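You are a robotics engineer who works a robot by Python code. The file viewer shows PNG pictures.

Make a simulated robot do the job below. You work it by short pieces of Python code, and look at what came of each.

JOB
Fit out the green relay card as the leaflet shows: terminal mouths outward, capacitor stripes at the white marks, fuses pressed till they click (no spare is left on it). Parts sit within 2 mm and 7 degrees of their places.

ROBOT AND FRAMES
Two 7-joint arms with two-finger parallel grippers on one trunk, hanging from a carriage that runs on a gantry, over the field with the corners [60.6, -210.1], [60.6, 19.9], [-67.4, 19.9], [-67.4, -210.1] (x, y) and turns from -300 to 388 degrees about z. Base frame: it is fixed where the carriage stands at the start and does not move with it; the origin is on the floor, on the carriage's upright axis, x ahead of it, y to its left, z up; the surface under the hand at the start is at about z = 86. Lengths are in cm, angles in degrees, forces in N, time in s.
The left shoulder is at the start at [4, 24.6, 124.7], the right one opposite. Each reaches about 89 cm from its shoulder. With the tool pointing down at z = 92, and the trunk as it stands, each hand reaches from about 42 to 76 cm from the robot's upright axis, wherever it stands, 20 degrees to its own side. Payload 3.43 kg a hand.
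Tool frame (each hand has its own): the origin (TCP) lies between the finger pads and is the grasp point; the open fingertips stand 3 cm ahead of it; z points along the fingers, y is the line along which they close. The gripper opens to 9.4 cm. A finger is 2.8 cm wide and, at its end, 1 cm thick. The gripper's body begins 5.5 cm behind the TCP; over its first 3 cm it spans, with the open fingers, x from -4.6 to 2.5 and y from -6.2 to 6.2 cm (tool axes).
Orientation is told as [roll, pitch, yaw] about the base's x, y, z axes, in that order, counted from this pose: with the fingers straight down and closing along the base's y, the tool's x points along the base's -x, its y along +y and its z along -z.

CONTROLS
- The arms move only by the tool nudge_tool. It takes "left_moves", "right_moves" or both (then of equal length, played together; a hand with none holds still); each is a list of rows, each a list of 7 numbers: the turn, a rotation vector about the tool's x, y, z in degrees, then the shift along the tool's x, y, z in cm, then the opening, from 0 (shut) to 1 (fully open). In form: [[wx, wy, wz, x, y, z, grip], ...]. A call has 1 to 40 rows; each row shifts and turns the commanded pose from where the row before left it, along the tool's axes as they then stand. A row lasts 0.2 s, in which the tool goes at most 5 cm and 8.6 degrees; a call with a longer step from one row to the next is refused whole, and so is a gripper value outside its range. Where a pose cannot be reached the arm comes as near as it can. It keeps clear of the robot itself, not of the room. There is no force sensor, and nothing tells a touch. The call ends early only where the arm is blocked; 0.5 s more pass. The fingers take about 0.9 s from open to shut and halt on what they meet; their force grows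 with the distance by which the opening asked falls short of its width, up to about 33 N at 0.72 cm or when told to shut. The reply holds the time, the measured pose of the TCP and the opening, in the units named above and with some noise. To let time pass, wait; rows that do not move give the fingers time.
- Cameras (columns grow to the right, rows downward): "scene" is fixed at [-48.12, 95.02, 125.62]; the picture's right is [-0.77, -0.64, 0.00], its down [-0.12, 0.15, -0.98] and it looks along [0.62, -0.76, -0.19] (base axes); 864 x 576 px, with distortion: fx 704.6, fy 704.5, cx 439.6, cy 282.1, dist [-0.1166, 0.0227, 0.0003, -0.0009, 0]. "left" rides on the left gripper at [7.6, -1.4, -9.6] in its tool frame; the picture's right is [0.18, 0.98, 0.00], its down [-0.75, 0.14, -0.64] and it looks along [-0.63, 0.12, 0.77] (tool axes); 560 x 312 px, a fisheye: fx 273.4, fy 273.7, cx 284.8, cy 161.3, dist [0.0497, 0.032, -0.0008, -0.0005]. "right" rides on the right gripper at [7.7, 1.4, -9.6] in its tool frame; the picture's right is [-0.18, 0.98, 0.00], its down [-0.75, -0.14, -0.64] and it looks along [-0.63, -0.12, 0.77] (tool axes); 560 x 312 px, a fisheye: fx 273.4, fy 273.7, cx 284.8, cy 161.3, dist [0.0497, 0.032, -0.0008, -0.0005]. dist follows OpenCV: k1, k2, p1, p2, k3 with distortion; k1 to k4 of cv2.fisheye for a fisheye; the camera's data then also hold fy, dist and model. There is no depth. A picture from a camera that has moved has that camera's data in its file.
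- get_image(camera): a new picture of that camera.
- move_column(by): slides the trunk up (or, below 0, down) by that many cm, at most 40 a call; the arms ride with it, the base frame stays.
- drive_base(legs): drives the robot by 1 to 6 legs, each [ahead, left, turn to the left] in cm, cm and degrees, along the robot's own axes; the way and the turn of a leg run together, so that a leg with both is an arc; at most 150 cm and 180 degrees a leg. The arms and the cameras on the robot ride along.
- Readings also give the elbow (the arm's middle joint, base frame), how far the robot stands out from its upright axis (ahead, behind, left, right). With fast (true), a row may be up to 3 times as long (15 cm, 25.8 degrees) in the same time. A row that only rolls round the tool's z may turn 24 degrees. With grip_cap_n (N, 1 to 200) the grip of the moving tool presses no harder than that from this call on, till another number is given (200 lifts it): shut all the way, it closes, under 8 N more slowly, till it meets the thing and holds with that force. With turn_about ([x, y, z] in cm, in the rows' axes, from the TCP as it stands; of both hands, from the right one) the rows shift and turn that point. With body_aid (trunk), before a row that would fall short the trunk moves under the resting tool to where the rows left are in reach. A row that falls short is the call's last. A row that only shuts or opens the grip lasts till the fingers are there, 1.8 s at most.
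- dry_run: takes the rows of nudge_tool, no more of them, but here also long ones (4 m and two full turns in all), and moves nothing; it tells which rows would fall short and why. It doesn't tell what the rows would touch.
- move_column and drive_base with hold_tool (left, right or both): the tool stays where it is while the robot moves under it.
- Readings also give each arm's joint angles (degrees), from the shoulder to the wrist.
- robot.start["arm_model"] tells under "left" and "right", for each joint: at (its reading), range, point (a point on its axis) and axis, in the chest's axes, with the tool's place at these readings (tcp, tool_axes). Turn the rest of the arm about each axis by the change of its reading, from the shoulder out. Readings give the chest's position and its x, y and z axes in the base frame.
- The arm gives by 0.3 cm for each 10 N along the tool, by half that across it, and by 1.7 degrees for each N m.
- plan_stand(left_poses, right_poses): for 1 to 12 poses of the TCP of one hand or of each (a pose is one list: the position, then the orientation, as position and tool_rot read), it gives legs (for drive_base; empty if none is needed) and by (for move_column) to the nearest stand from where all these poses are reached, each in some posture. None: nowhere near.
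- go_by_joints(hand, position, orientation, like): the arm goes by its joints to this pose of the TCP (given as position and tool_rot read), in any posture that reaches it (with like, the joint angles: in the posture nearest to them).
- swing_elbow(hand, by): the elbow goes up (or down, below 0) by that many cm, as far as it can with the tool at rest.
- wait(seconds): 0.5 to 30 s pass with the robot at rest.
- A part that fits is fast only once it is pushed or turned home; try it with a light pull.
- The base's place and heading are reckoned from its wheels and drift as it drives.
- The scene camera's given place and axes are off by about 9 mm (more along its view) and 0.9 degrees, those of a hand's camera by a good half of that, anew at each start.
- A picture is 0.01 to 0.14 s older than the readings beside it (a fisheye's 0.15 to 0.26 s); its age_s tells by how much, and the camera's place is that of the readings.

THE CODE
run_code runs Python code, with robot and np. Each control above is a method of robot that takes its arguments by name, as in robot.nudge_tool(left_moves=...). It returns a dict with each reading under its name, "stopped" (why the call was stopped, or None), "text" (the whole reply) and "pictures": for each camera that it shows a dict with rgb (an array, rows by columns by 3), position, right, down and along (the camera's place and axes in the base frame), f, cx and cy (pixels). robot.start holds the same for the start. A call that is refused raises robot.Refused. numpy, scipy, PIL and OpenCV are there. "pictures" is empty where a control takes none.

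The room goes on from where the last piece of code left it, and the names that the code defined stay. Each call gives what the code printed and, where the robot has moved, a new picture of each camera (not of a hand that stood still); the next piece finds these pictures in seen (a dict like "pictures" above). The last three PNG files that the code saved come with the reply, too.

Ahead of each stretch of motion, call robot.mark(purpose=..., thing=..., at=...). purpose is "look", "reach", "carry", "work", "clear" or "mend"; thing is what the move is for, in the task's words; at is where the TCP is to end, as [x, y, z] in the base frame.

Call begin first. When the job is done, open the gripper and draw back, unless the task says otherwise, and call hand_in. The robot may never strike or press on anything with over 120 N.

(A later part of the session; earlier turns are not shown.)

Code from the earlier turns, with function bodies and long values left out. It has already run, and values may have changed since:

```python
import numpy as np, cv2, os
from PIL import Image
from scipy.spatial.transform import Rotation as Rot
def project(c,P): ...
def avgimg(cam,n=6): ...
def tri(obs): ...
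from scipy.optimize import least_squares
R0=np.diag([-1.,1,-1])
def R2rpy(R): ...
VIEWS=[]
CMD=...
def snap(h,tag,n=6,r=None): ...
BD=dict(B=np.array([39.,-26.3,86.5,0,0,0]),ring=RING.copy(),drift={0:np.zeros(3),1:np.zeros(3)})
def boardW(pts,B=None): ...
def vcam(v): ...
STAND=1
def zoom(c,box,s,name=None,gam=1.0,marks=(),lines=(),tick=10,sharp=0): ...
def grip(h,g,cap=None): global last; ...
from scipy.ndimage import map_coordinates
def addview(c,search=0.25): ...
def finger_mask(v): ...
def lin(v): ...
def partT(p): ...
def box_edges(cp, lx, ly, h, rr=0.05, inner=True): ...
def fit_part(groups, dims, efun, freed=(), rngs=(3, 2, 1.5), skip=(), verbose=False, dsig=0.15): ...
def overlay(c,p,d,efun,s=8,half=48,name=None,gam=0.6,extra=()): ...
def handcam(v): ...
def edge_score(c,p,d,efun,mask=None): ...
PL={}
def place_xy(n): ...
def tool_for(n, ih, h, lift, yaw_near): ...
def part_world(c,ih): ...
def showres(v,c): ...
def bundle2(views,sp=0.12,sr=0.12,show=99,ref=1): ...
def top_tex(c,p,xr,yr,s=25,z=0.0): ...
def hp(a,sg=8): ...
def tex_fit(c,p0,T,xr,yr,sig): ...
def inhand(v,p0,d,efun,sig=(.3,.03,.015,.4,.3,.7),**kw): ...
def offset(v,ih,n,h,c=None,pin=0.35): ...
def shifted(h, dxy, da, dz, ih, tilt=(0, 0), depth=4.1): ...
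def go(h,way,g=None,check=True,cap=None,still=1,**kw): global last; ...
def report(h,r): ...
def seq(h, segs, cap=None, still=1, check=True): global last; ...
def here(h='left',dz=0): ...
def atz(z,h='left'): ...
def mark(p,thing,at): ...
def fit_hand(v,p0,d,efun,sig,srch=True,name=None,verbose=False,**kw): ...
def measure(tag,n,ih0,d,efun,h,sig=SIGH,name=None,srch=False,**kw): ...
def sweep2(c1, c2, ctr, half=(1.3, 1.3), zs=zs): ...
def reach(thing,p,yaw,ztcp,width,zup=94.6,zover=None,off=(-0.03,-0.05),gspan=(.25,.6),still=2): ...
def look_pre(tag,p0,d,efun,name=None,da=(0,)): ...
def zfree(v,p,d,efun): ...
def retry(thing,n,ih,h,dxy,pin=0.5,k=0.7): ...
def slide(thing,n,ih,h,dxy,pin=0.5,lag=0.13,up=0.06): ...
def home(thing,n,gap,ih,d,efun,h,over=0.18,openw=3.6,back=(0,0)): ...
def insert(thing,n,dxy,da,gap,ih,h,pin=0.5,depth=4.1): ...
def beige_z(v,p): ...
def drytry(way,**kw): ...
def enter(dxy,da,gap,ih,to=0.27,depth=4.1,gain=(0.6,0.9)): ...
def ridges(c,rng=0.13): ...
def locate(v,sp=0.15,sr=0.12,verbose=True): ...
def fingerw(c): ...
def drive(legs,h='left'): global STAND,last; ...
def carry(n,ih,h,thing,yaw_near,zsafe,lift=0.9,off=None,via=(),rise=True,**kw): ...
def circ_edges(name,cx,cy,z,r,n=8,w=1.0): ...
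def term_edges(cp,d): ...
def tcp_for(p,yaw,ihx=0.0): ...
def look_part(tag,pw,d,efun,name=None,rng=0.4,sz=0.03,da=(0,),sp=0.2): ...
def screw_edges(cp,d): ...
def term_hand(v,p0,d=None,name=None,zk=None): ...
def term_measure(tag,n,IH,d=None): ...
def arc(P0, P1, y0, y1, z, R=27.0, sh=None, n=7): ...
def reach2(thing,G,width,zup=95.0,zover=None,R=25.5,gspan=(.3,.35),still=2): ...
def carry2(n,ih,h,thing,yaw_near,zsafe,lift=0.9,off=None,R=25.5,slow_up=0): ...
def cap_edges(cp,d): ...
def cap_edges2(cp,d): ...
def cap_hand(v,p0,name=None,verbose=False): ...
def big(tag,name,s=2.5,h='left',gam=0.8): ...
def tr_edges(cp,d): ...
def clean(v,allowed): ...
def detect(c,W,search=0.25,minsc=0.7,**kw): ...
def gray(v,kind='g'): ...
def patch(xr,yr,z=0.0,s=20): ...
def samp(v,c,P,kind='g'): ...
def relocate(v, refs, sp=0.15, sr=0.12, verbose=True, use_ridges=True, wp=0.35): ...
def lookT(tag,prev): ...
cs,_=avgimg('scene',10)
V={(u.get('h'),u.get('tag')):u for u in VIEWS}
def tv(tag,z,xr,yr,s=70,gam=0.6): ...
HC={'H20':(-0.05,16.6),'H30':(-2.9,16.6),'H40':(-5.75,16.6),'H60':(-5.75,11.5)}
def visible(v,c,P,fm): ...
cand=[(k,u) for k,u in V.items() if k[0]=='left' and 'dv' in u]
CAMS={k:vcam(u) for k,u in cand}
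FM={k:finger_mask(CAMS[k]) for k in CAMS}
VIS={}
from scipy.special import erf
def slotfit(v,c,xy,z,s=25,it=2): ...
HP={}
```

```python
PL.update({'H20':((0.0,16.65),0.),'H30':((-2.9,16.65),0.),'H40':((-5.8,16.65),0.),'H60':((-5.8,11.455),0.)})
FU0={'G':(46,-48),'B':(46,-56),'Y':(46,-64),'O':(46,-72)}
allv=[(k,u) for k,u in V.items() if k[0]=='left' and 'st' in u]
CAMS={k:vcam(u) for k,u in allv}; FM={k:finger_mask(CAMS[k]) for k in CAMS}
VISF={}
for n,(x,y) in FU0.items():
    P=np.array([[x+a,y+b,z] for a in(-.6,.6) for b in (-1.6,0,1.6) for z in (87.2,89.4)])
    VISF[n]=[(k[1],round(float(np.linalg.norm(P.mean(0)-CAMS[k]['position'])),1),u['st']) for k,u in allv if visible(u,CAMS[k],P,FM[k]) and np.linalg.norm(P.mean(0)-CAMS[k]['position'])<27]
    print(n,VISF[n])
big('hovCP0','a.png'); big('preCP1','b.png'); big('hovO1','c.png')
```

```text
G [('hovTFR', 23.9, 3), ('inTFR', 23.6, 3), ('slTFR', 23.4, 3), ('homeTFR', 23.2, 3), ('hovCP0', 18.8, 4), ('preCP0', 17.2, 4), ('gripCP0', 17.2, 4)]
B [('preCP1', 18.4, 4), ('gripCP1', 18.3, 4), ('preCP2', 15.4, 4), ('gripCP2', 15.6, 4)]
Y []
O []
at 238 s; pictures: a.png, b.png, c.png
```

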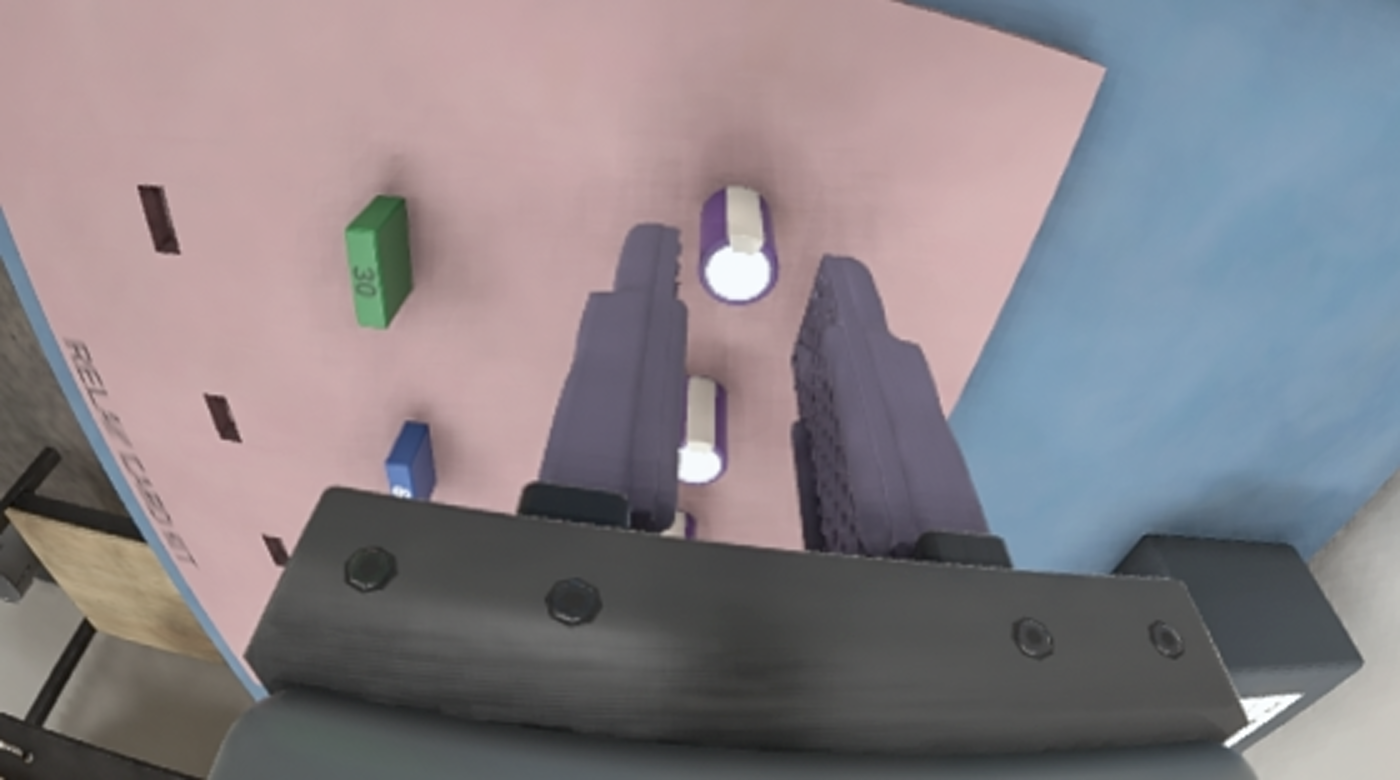

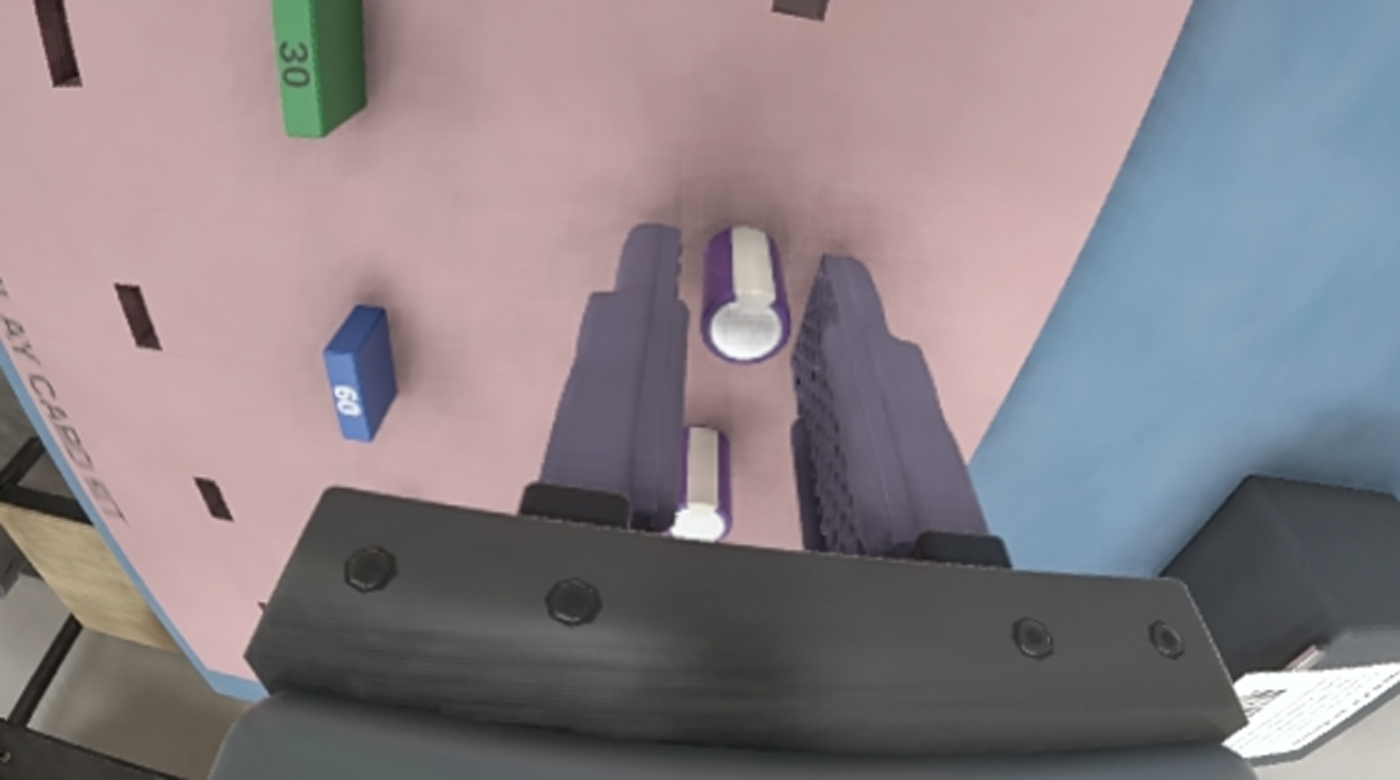

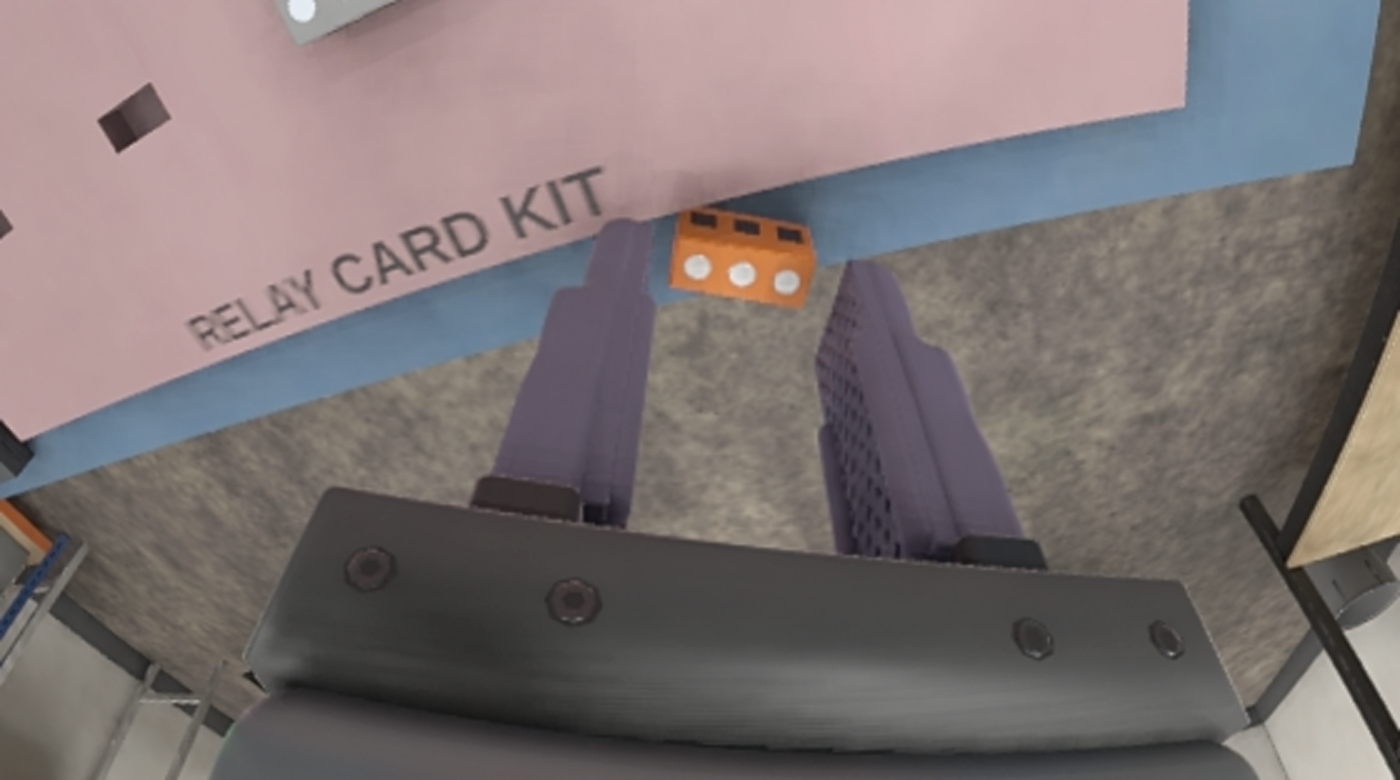

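```python
FUS=dict(lx=0.9,ly=2.95,h=2.2,rr=0.04)
def fu_edges(cp,d): return box_edges(cp,d['lx'],d['ly'],d['h'],d['rr'])
C=lambda t:CAMS[('left',t)]
g=np.arange(-1,1.01,.1)
def srch3(cams,p,d,zs,rng=1.0,st=.1):
    g=np.arange(-rng,rng+.01,st); best=None
    for z in zs:
        for a in g:
            for b in g:
                q=np.array(p,float)+[a,b,0,0,0,0]; q[2]=z
                s=sum(edge_score(c,q,d,fu_edges,None) for c in cams)
                if best is None or s>best[0]: best=(s,q)
    return best[1]
pB=srch3([C('preCP1'),C('preCP2')],[46,-56,89.4,0,0,0],FUS,[89.2,89.4,89.6],0.8); print(pB)
pG=srch3([C('hovCP0'),C('preCP0')],[46,-48,89.4,0,0,0],FUS,[89.2,89.4,89.6],0.8); print(pG)
ps,d,sd=fit_part([([C('preCP1'),C('preCP2')],pB,[.3,.3,.3,3,.1,.1]),([C('hovCP0'),C('preCP0'),C('preCP1')],pG,[.3,.3,.3,3,.1,.1])],FUS,fu_edges,freed=('lx','ly','h'),rngs=(2.5,1.8,1.5),verbose=True)
print(np.round(ps,2),d,sd.round(3))
ims=[overlay(C('preCP1'),ps[0],d,fu_edges,s=6,gam=.8),overlay(C('preCP2'),ps[0],d,fu_edges,s=6,gam=.8),overlay(C('hovCP0'),ps[1],d,fu_edges,s=6,gam=.8),overlay(C('preCP0'),ps[1],d,fu_edges,s=6,gam=.8)]
Image.fromarray(np.vstack([np.hstack(ims[:2]),np.hstack(ims[2:])])).save('a.png')
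```

```text
[ 46.  -56.1  89.2   0.    0.    0. ]
[ 46.  -48.3  89.2   0.    0.    0. ]
{('preCP1', 'x-1+1'): (3, 0.08), ('preCP1', 'x+1-1'): (2, 0.12), ('preCP1', 'x+1+1'): (2, 0.73), ('preCP1', 'y-1+1'): (23, -0.05), ('preCP1', 'y+1-1'): (17, -0.27), ('preCP1', 'y+1+1'): (23, 0.14), ('preCP1', 'z-1+1'): (9, 0.27), ('preCP1', 'z+1-1'): (9, 0.02), ('preCP1', 'z+1+1'): (9, 0.07), ('preCP2', 'x-1+1'): (3, 0.01), ('preCP2', 'x+1-1'): (3, -0.37), ('preCP2', 'x+1+1'): (3, -0.61), ('preCP2', 'y-1+1'): (23, 0.27), ('preCP2', 'y+1-1'): (21, 0.59), ('preCP2', 'y+1+1'): (21, 0.71), ('preCP2', 'z-1+1'): (9, -0.08), ('preCP2', 'z+1-1'): (9, -0.22), ('preCP2', 'z+1+1'): (9, -0.72), ('hovCP0', 'x-1+1'): (2, 0.43), ('hovCP0', 'x+1-1'): (2, 0.91), ('hovCP0', 'x+1+1'): (2, 1.1), ('hovCP0', 'y-1+1'): (16, 0.79), ('hovCP0', 'y+1-1'): (15, 0.42), ('hovCP0', 'y+1+1'): (16, 0.66), ('hovCP0', 'z-1+1'): (8, -1.46), ('hovCP0', 'z+1-1'): (8, -0.74), ('hovCP0', 'z+1+1'): (5, -1.42), ('preCP0', 'x-1+1'): (2, -1.04), ('preCP0', 'x+1-1'): (3, -0.53), ('preCP0', 'x+1+1'): (3, -0.77), ('preCP0', 'y-1+1'): (17, 0.1), ('preCP0', 'y+1-1'): (16, -0.18), ('preCP0', 'y+1+1'): (17, 0.1), ('preCP0', 'z-1+1'): (9, 0.21), ('preCP0', 'z+1-1'): (9, 0.94), ('preCP0', 'z+1+1'): (9, -0.05)}
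[[ 46.14 -55.97  89.49   0.15   0.05  -0.01]
 [ 46.09 -48.16  89.24   0.39  -0.09  -0.02]] {'lx': np.float64(0.7965065416928778), 'ly': np.float64(2.7892232043542253), 'h': np.float64(2.1079301685813094), 'rr': 0.04} [0.016 0.014 0.028 0.33  0.098 0.098 0.026 0.023 0.044 0.242 0.097 0.098 0.008 0.012 0.017]
at 238 s; pictures: a.png
```

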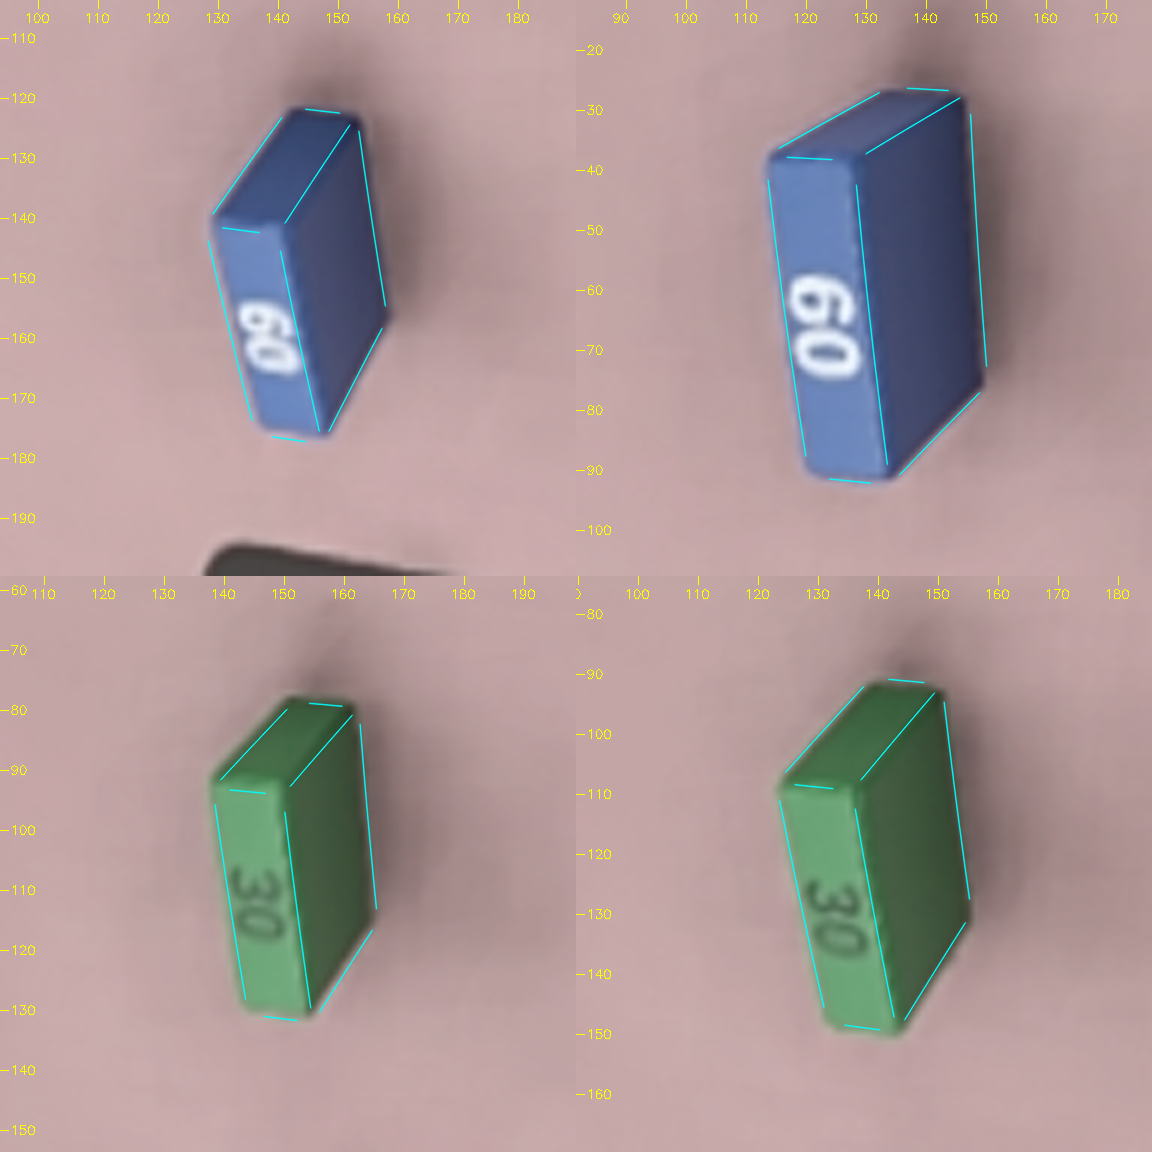

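```python
FUS=dict(lx=0.82,ly=2.85,h=2.15,rr=0.04)
mark('clear','transformer',here(dz=4))
seq('left',[('grip',5.1)],still=0)
G=(46.2,-55.95,93.3,180.2)
mark('reach','blue 60 A fuse',(46.2,-55.95,90.9))
seq('left',[([atz(96.5),(G[0],G[1],96.5,G[3]),G],dict(width=3.9,gspan=(.4,.45),rad=2.0,acc=1.1))],still=2)
v=snap('left','hovFB',8); v['st']=STAND; c=vcam(v); print(c['P'])
p=srch3([c],[46.1,-56.05,89.35,0,0,0],FUS,[89.35],0.4,.05)
ps,d,sd=fit_part([([c],p,[.3,.3,.01,3,.1,.1])],FUS,fu_edges,freed=('lx','ly','h'),rngs=(2,1.5),verbose=True); print(ps[0].round(2),d)
overlay(c,ps[0],d,fu_edges,s=9,name='a.png',gam=.8);
```

```text
1 rows t=239.2 pos [43.99, -9.87, 91.95] err [ 0.07 -0.14  0.  ] rot [ 0.1  0.1 -0.2] w 5.07 q [106, 89, -128, 87, -69, 2, -92] chest z 129.77 
19 rows t=243.3 pos [46.05, -56.07, 93.56] err [-0.15 -0.12  0.26] rot [-0.4 -0.2 -0. ] w 3.85 q [93, 38, -114, 123, -70, -9, -7] chest z 129.91 
[ 46.09840948 -56.01182828  93.52742877]
{('hovFB', 'x-1+1'): (2, 0.22), ('hovFB', 'x+1-1'): (2, -0.37), ('hovFB', 'x+1+1'): (2, 1.0), ('hovFB', 'y-1+1'): (19, 0.0), ('hovFB', 'y+1-1'): (19, 0.05), ('hovFB', 'y+1+1'): (19, 0.07), ('hovFB', 'z-1+1'): (6, -0.09), ('hovFB', 'z+1-1'): (6, 0.1), ('hovFB', 'z+1+1'): (6, -0.37)}
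[ 46.02 -56.08  89.35   0.08  -0.01  -0.03] {'lx': np.float64(0.7660753995268635), 'ly': np.float64(2.836166686341122), 'h': np.float64(2.1788123139459854), 'rr': 0.04}
at 243 s; pictures: scene, left, a.png
```

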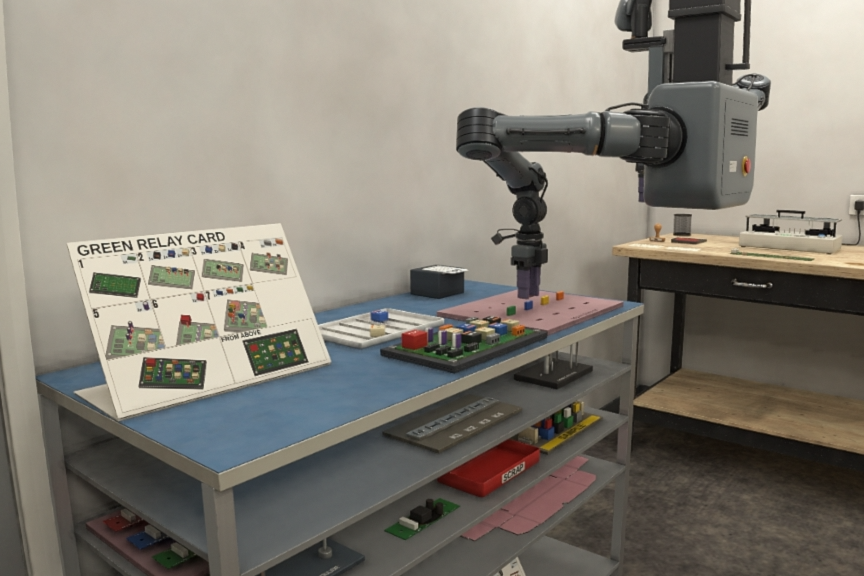

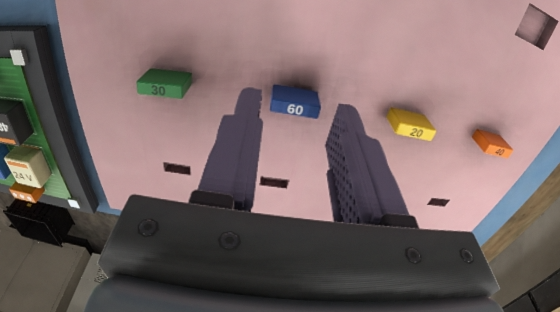

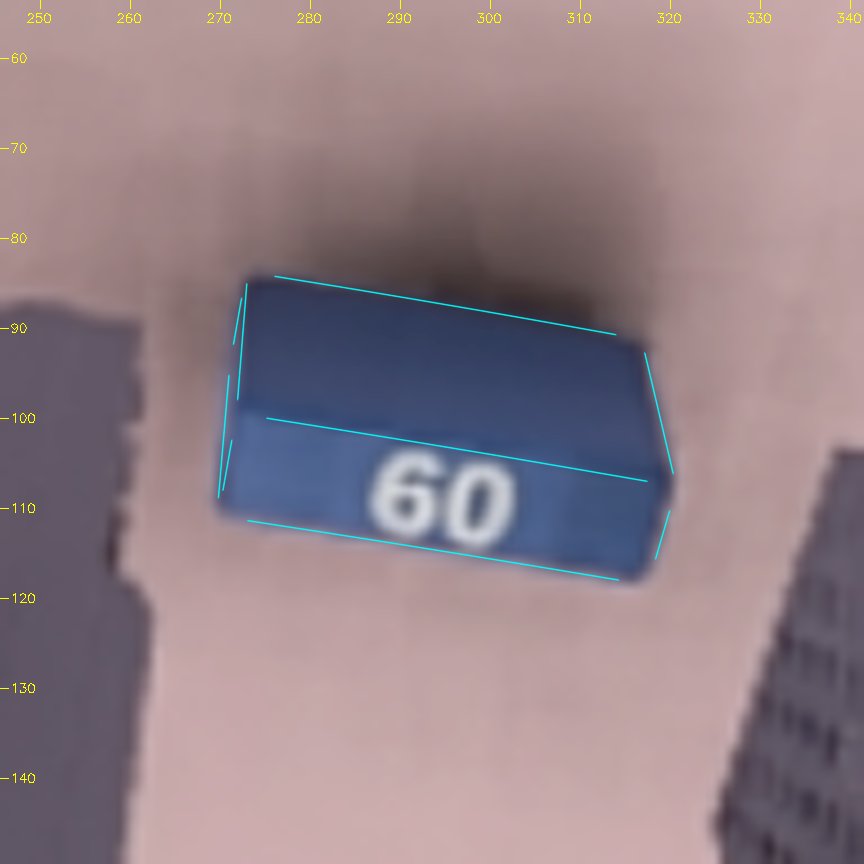

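```python
vB1=v; cB1=c; pB=ps[0]
G=(46.13,-56.02,90.7,180.1)
mark('reach','blue 60 A fuse',G)
seq('left',[([(G[0],G[1],92.6,G[3]),G],dict(v=1.2,acc=1.5,rad=.4))],still=2)
v=snap('left','preFB',8); v['st']=STAND; c=vcam(v); print(c['P']); vB2=v; cB2=c
pp={}
for n,(x,y) in FU0.items():
    pp[n]=srch3([cB1,cB2],[46.05,y-.1,89.35,0,0,0],FUS,[89.35],0.4,.1)
ps,d,sd=fit_part([([cB1,cB2],pp[n],[.3,.3,.3,3,.1,.1]) for n in 'GBYO'],FUS,fu_edges,freed=('lx','ly','h'),rngs=(2,1.5,1.3)); print(np.round(ps,2),d,sd.round(3))
print(R0@c['R'].T@(ps[1][:3]-c['P']))
ims=[overlay(c,q,d,fu_edges,s=6,gam=.8) for q in ps]
Image.fromarray(np.vstack([np.hstack(ims[:2]),np.hstack(ims[2:])])).save('a.png')
```

```text
5 rows t=244.4 pos [46.09, -56.12, 91.01] err [-0.04 -0.1   0.31] rot [-0.4 -0.2 -0. ] w 3.85 q [90, 37, -115, 120, -68, -12, -9] chest z 129.91 
[ 45.99739504 -56.03248926  90.97256002]
[[ 46.12 -48.07  89.45   0.06   0.01   0.  ]
 [ 46.11 -56.02  89.48   0.08  -0.02  -0.  ]
 [ 46.06 -63.98  89.45   0.03  -0.04  -0.  ]
 [ 46.04 -72.    89.41   0.77  -0.02  -0.01]] {'lx': np.float64(0.801278586887747), 'ly': np.float64(2.8250637722589738), 'h': np.float64(2.0756314404012364), 'rr': 0.04} [0.025 0.023 0.042 0.237 0.096 0.099 0.027 0.01  0.045 0.271 0.097 0.099 0.031 0.042 0.053 0.293 0.096 0.099 0.034 0.082 0.058 0.306 0.097 0.099 0.007 0.012 0.014]
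[-0.10602998 -0.02353659 -1.49579551]
at 244 s; pictures: scene, left, a.png
```

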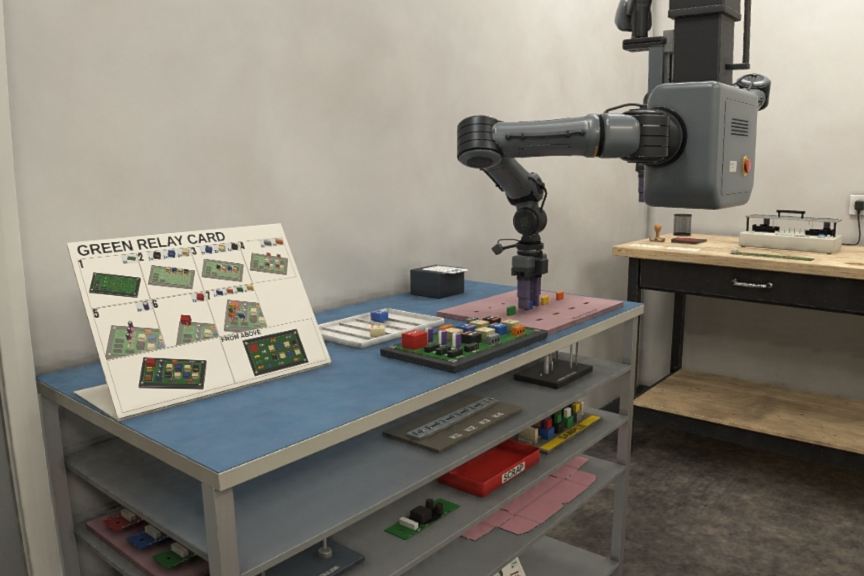

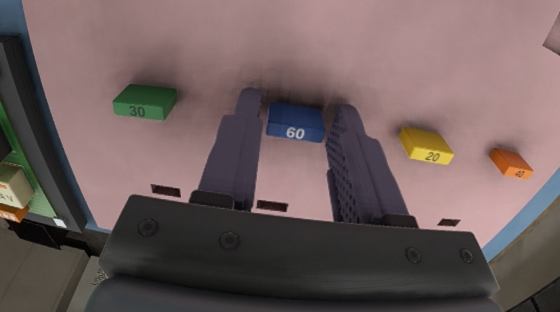

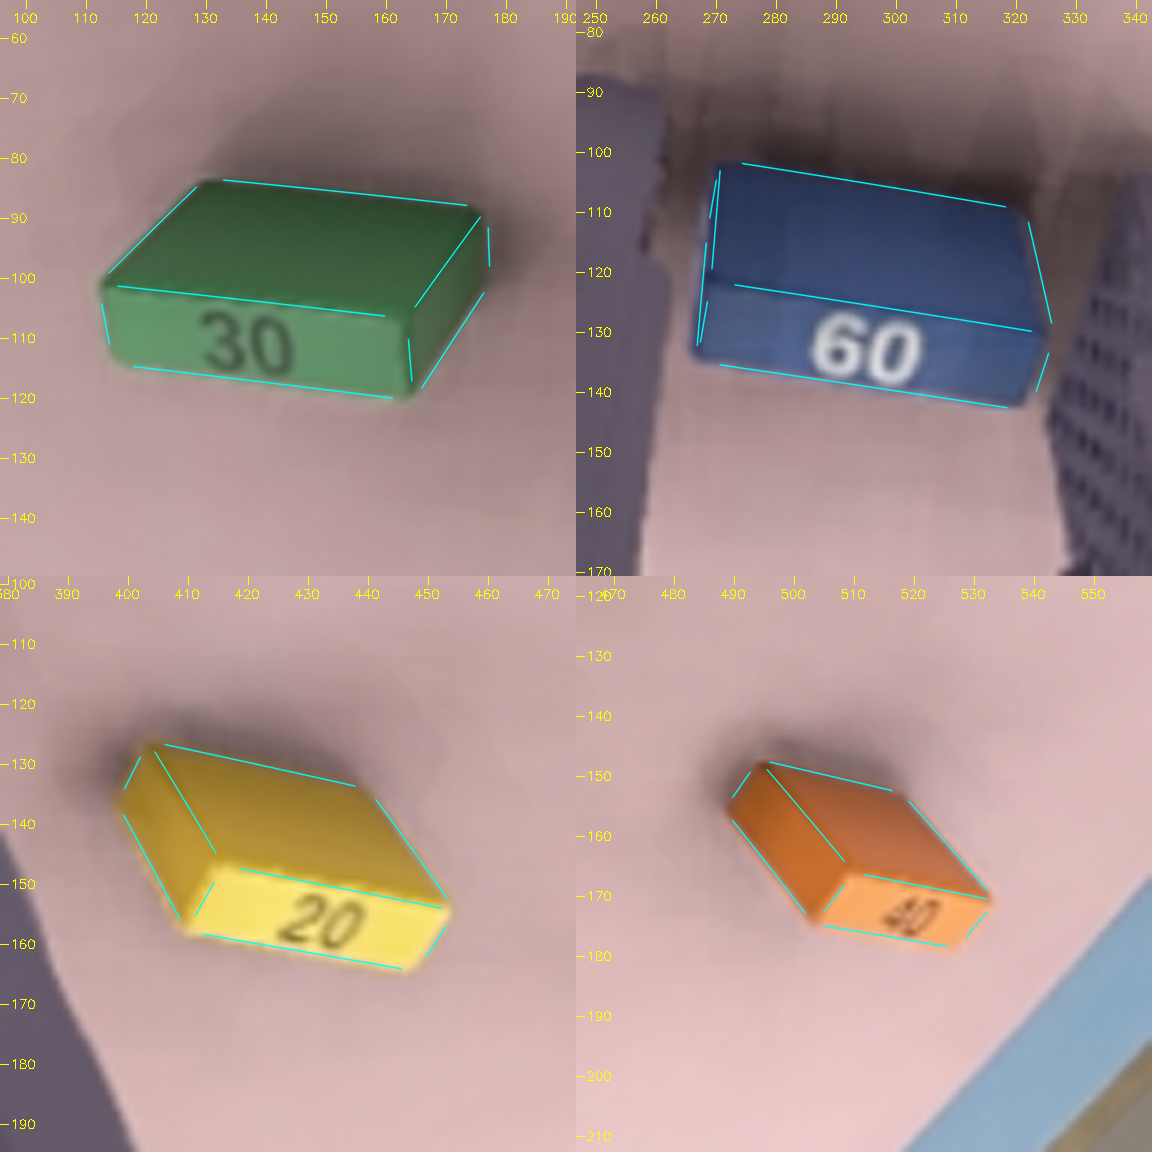

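```python
PF={n:q.copy() for n,q in zip('GBYO',ps)}; FUS=dict(d)
grip('left',0.0,cap=200)
v=snap('left','gripFB',8); v['st']=STAND; vB3=v; hc=handcam(v)
for z in (-1.48,-1.55,-1.62):
    ps,d,sd=fit_part([([hc],[-0.1,0,z,180,0,0],[.3,.3,.003,2,.1,.1])],FUS,fu_edges,freed=('lx','ly','h'),rngs=(2.5,1.8,1.5))
    print(ps[0].round(3),{k:round(float(x),3) for k,x in d.items()})
overlay(hc,ps[0],d,fu_edges,s=9,name='a.png',gam=.7);
```

```text
t=245.6 pos [46.09, -56.12, 91.01] err [-0.04 -0.1   0.31] rot [-0.4 -0.2 -0. ] w 2.81 q [90, 37, -115, 120, -68, -12, -9] chest z 129.91 
[ -0.092  -0.     -1.48  179.882  -0.004   0.   ] {'lx': 0.735, 'ly': 2.825, 'h': 2.179, 'rr': 0.04}
[ -0.044   0.042  -1.55  179.942  -0.004   0.   ] {'lx': 0.746, 'ly': 2.83, 'h': 2.188, 'rr': 0.04}
[ -0.006  -0.     -1.62  179.938  -0.004   0.   ] {'lx': 0.751, 'ly': 2.825, 'h': 2.189, 'rr': 0.04}
at 246 s; pictures: scene, left, a.png
```

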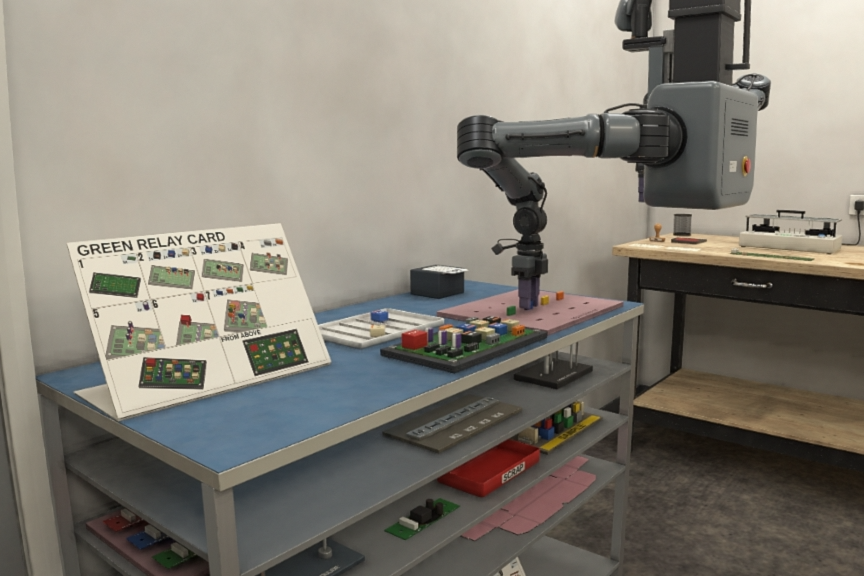

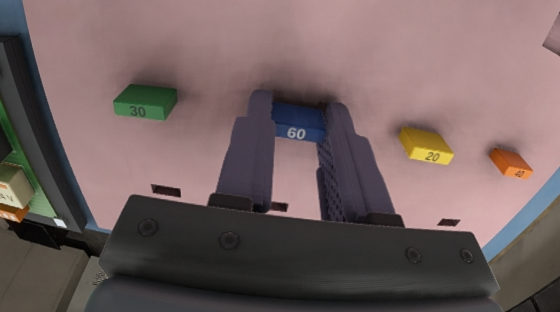

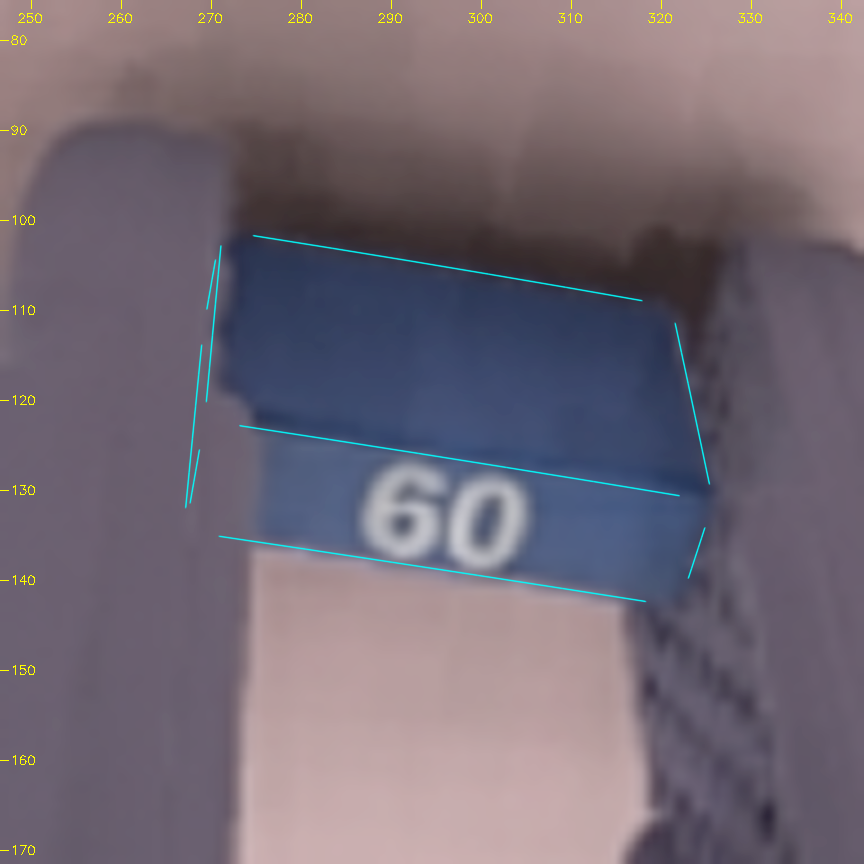

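```python
for cc in (cB1,cB2):
    for z in (89.45,89.35):
        ps,d,sd=fit_part([([cc],np.r_[PF[n][:2],z,0,0,0],[.3,.3,.002,.3,.1,.1]) for n in 'GBYO'],FUS,fu_edges,freed=('lx','ly','h'),rngs=(2,1.5,1.3))
        ps=np.array(ps); print(cc['tag'],z,ps[:,0].round(3),ps[:,1].round(3),np.diff(ps[:,1]).round(3),{k:round(float(x),3) for k,x in d.items()})
print(cB1['position'],cB2['position'],R2rpy(cB1['R']),R2rpy(cB2['R']))
```

```text
hovFB 89.45 [46.128 46.094 46.068 46.069] [-48.159 -56.053 -64.002 -71.945] [-7.894 -7.949 -7.943] {'lx': 0.811, 'ly': 2.805, 'h': 2.059, 'rr': 0.04}
hovFB 89.35 [46.075 46.041 46.015 46.016] [-48.116 -56.068 -64.075 -72.076] [-7.952 -8.007 -8.001] {'lx': 0.817, 'ly': 2.825, 'h': 2.073, 'rr': 0.04}
preFB 89.45 [46.119 46.094 46.066 46.067] [-48.046 -55.981 -63.962 -71.929] [-7.936 -7.981 -7.967] {'lx': 0.809, 'ly': 2.81, 'h': 2.07, 'rr': 0.04}
preFB 89.35 [46.054 46.029 46.001 46.002] [-47.992 -55.998 -64.051 -72.09 ] [-8.007 -8.053 -8.039] {'lx': 0.816, 'ly': 2.835, 'h': 2.088, 'rr': 0.04}
[ 53.41459233 -54.03748045 103.04431869] [ 53.31591624 -54.06658502 100.48939997] [   0.39948078    0.18865597 -179.7986957 ] [   0.37795188    0.18254194 -179.83690517]
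at 246 s; pictures: none, as the robot has not moved
```

```python
FUS=dict(lx=0.81,ly=2.825,h=2.08,rr=0.04); hF=2.08
ps,_,sd=fit_part([([cB2],np.r_[PF['B'][:2],89.395,0,0,0],[.3,.3,.002,2,.02,.02])],FUS,fu_edges,rngs=(2,1.5,1.3),verbose=True); pw=ps[0]; print(pw.round(3))
def to_hand(c,pw):
    t,R=partT(pw); M=R0@c['R'].T; t2=M@(t-c['P']); R2=M@R
    def f(a): return (partT(np.r_[t2,a])[1]-R2).ravel()
    a=least_squares(f,[np.degrees(np.arctan2(R2[1,0],R2[0,0]))%360,0,0]).x
    return np.r_[t2,a]
ih0=to_hand(cB2,pw); print(ih0.round(3))
LX,LY=(-.33,.33),(-.75,.75)
TB=top_tex(handcam(vB2),ih0,LX,LY,s=40)
def tex_fit2(c,p0,T,xr,yr,sig,s=40):
    nm=lambda a:(a-a.mean())/a.std(); T=nm(T); p0=np.array(p0,float); sig=np.array(sig,float)
    def f(x): return np.r_[(nm(top_tex(c,p0+x*sig,xr,yr,s=s))-T).ravel()/0.4,x]
    r=least_squares(f,np.zeros(6),method='lm'); return p0+r.x*sig,1-np.mean((r.fun[:-6]*.4)**2)/2
p,sc=tex_fit2(handcam(vB3),ih0,TB,LX,LY,[.1,.1,.002,.3,.01,.01]); print(p.round(3),sc)
ps,_,sd=fit_part([([handcam(vB3)],p,[.3,.01,.002,2,.1,.02])],FUS,fu_edges,rngs=(1.5,1.3),verbose=True); print(ps[0].round(3))
```

```text
{('preFB', 'x-1+1'): (3, 0.05), ('preFB', 'x+1-1'): (3, -0.29), ('preFB', 'x+1+1'): (3, 0.99), ('preFB', 'y-1+1'): (23, 0.03), ('preFB', 'y+1-1'): (22, -0.09), ('preFB', 'y+1+1'): (18, 0.66), ('preFB', 'z-1+1'): (8, 0.31), ('preFB', 'z+1-1'): (8, -0.14), ('preFB', 'z+1+1'): (8, -0.53)}
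[ 46.058 -55.992  89.395   0.037  -0.001  -0.002]
[ -0.056  -0.051  -1.577 179.875   0.182   0.376]
[ -0.055  -0.002  -1.578 179.891   0.182   0.376] 0.991941276381265
{('gripFB', 'y-1+1'): (19, 0.06), ('gripFB', 'y+1-1'): (22, -0.04), ('gripFB', 'y+1+1'): (17, 0.8), ('gripFB', 'z+1-1'): (1, 0.64)}
[ -0.055   0.001  -1.578 179.705   0.157   0.375]
at 246 s; pictures: none, as the robot has not moved
```

```python
ihF=np.array([-0.055,0.0,-1.578,179.85,0.17,0.0]); TBl=TB
print(tool_for('H60',ihF,hF,2.9,180))
carry2('H60',ihF,hF,'blue 60 A fuse',180,97.3,lift=2.9,off=(0.0,-0.17,-0.1))
v=snap('left','hovH60',10); print(addview(v,0.4)); c=locate(v); print('true-cmd',(c['P']-CMD['left']['P']).round(2))
p,sc=tex_fit2(handcam(v),ihF,TB,LX,LY,[.1,.1,.002,.3,.01,.01]); print(p.round(3),sc)
o=offset(v,ihF,'H60',hF,pin=1.0)
def holder_lines(c,n):
    x,y=PL[n][0]; L=[]
    def rect(xa,xb,ya,yb,z): return project(c,boardW(np.array([[xa,ya,z],[xb,ya,z],[xb,yb,z],[xa,yb,z],[xa,ya,z]])))
    L.append(rect(x-.58,x+.58,y-1.65,y+1.65,1.1))
    for s_ in (-.8,.8): L.append(rect(x-.09,x+.09,y+s_-.45,y+s_+.45,1.1))
    return L
zoom(c,(200,40,380,160),7,'a.png',gam=.6,lines=holder_lines(c,'H60')+holder_lines(c,'H40'));
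zoom(c,(250,70,340,150),12,'b.png',gam=.6);
```

```text
[ 33.58613248 -15.04900179  94.22532336 179.74593977]
22 rows t=250.1 pos [33.65, -15.06, 94.27] err [ 0.06 -0.18 -0.06] rot [-0.2  0.3 -0.2] w 2.81 q [69, 107, -92, 113, -68, -2, -85] chest z 129.7 
0
rings 0 lines 10 rms 0.05 dv [ 0.07 -0.05 -0.06  0.01  0.    0.01] P [ 33.68 -15.07  94.17] rpy [  0.24  -0.2  179.58]
true-cmd [ 0.09 -0.19 -0.15]
[ -0.058  -0.001  -1.578 180.119   0.17    0.   ] 0.9962680308031574
H60: in hand [ -0.06   0.    -1.58 179.85   0.17   0.  ] | to go xy [-0.076  0.037] yaw 0.16 gap 2.85 tilt fix [ 0.24 -0.37]
at 250 s; pictures: scene, left, a.png, b.png
```

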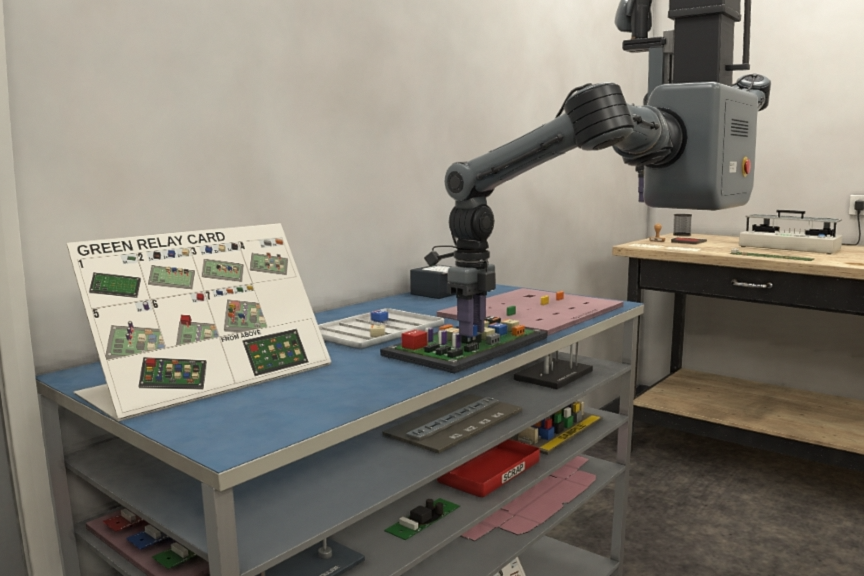

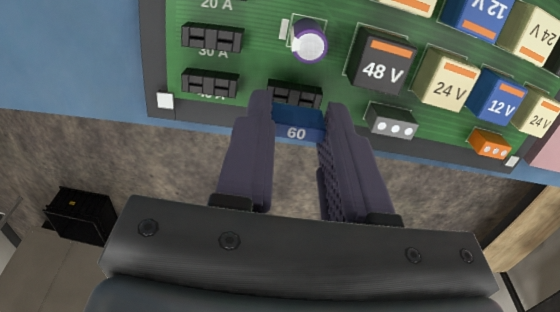

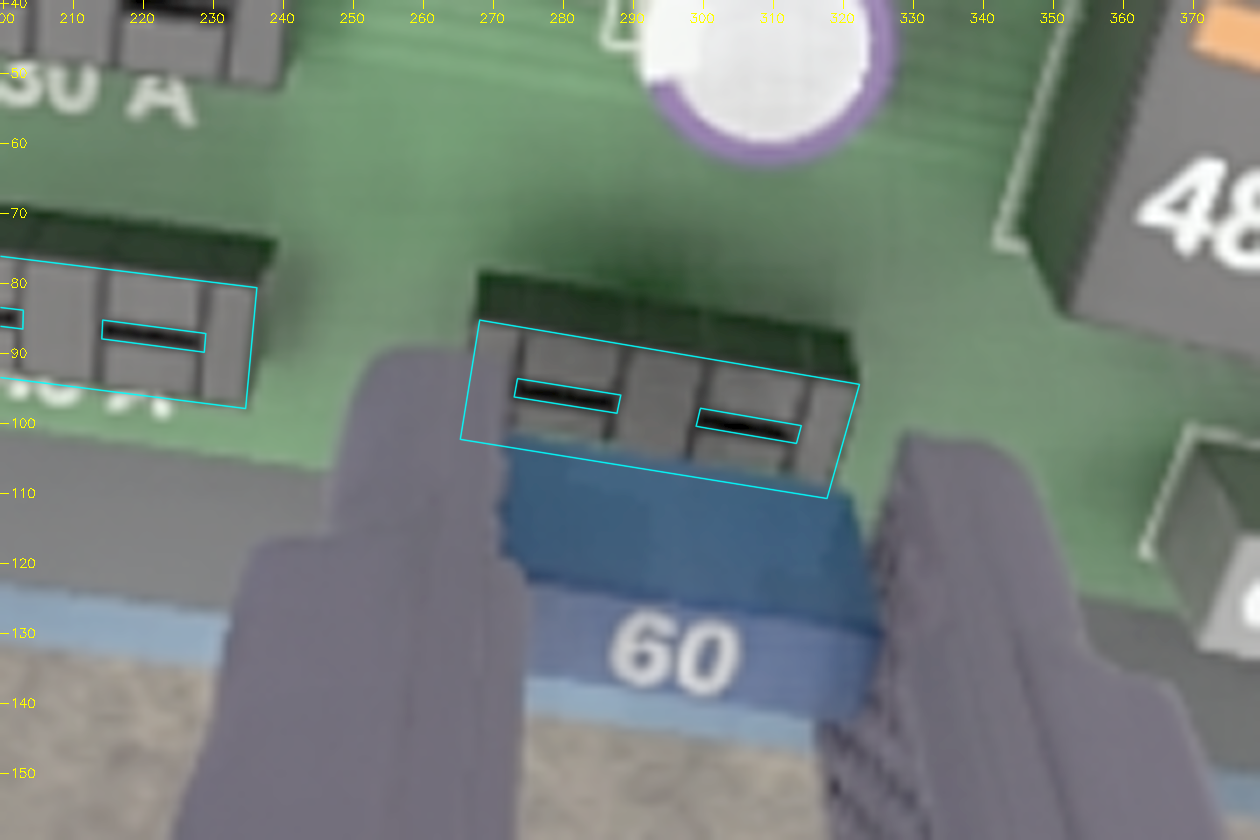

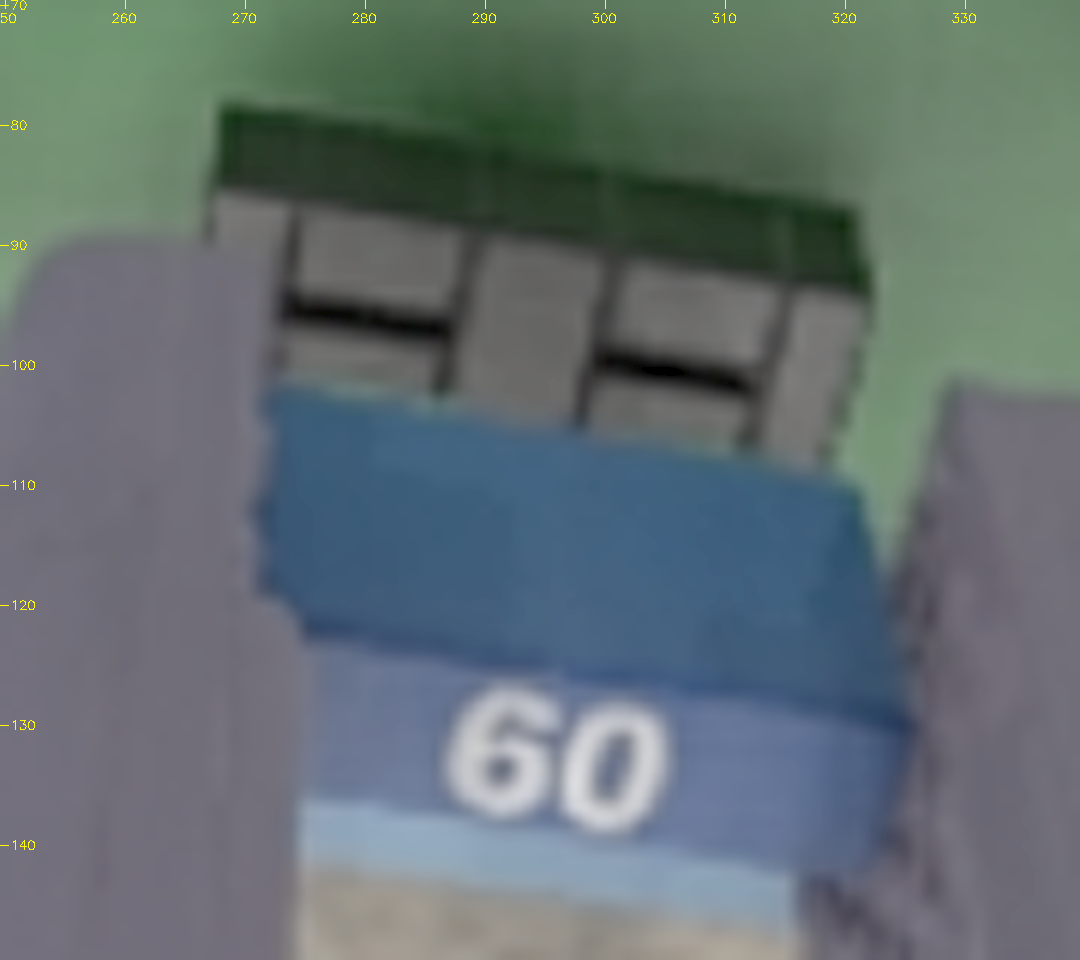

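```python
HX,HY=np.meshgrid(np.arange(-.40,.401,.04),np.arange(-1.48,1.481,.04),indexing='ij')
def hpts(n): x,y=PL[n][0]; return boardW(np.c_[HX.ravel()+x,HY.ravel()+y,np.full(HX.size,1.09)])
Ts=[]
for n,tags in [('H60',['hovN0','inN0','hovTNL','inTNL','homeTNL','hovC0','inC0','hovC1','inC1']),('H40',['hovN0','inN0','hovTNL','inTNL','homeTNL']),('H30',['hovTNL','inTNL'])]:
    for t in tags: Ts.append(samp(V[('left',t)],CAMS[('left',t)],hpts(n)))
HT=np.mean(Ts,0).reshape(HX.shape); HT=(HT+HT[::-1]+HT[:,::-1]+HT[::-1,::-1])/4
EMPTY={'H20','H30','H40','H60'}
def occl(v,ih=None,blade=0.85):
    m=finger_mask(vcam(v)).astype(np.uint8).copy()
    if ih is not None:
        t,R=partT(ih); hc=handcam(v)
        pts=[[a*.42,b*1.43,z] for a in(-1,1) for b in(-1,1) for z in (0,-hF)]+[[a*.05,b*1.22,-hF-blade] for a in(-1,1) for b in(-1,1)]
        uv=project(hc,np.array(pts)@R.T+t); f=np.zeros_like(m); cv2.fillConvexPoly(f,cv2.convexHull(np.round(uv*16).astype(np.int32)),1,8,4)
        m|=cv2.dilate(f,np.ones((3,3),np.uint8))
    return m>0
def hrefs(v,ih=None,names=None):
    c=vcam(v); m=occl(v,ih); out=[]
    for n in sorted(EMPTY if names is None else names):
        P=hpts(n); uv=project(c,P); ok=(uv[:,0]>3)&(uv[:,0]<556)&(uv[:,1]>3)&(uv[:,1]<200)
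        ok[ok]=~m[np.round(uv[ok,1]).astype(int),np.round(uv[ok,0]).astype(int)]
        slot=(np.abs(HX.ravel())<.15)
        if ok.mean()>0.3 and (ok&slot).sum()>0.25*slot.sum():
            T_=HT.ravel()[ok]; out.append((P[ok],(T_-T_.mean())/T_.std(),'g'))
    return out
def relocF(v,ih,extra=()):
    for i in range(2): c=relocate(v,hrefs(v,ih)+list(extra),verbose=(i==1),wp=0.3)
    return c
c=relocF(v,ihF); o=offset(v,ihF,'H60',hF,pin=0.8)
print([(r[0],r[2],r[3],round(float(r[4]),3)) for r in ridges(c)])
for n in ('H60','H40','H30'): print(n,slotfit(v,c,PL[n][0],1.09)[0].round(3))
zoom(c,(170,10,380,130),6,'a.png',gam=.6,lines=holder_lines(c,'H60')+holder_lines(c,'H40')+holder_lines(c,'H30'));
cs,_=avgimg('scene',12); zoom(cs,(452,305,497,355),20,'b.png',gam=.7,tick=0);
```

```text
ncc [0.99, 0.98, 0.95] lines 9 dv [ 0.08 -0.08 -0.08  0.04 -0.    0.18] sd [0.013 0.011 0.013] P [ 33.69 -15.1   94.15] rpy [  0.21  -0.2  179.75]
H60: in hand [ -0.06   0.    -1.58 179.85   0.17   0.  ] | to go xy [-0.089  0.062] yaw -0.00 gap 2.83 tilt fix [ 0.2  -0.37]
[('N0', 1, 1, -0.008), ('N0', 1, 1, -0.006), ('N0', 1, 1, -0.009), ('N0', 1, 1, -0.011), ('N0', 1, 1, -0.015), ('N0', 1, 1, -0.011), ('N1', 1, 1, -0.011), ('C2', 0, 1, 0.016), ('C2', 1, -1, -0.026)]
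H60 [-5.801 11.46 ]
H40 [-5.801 16.652]
H30 [-2.899 16.648]
at 250 s; pictures: a.png, b.png
```

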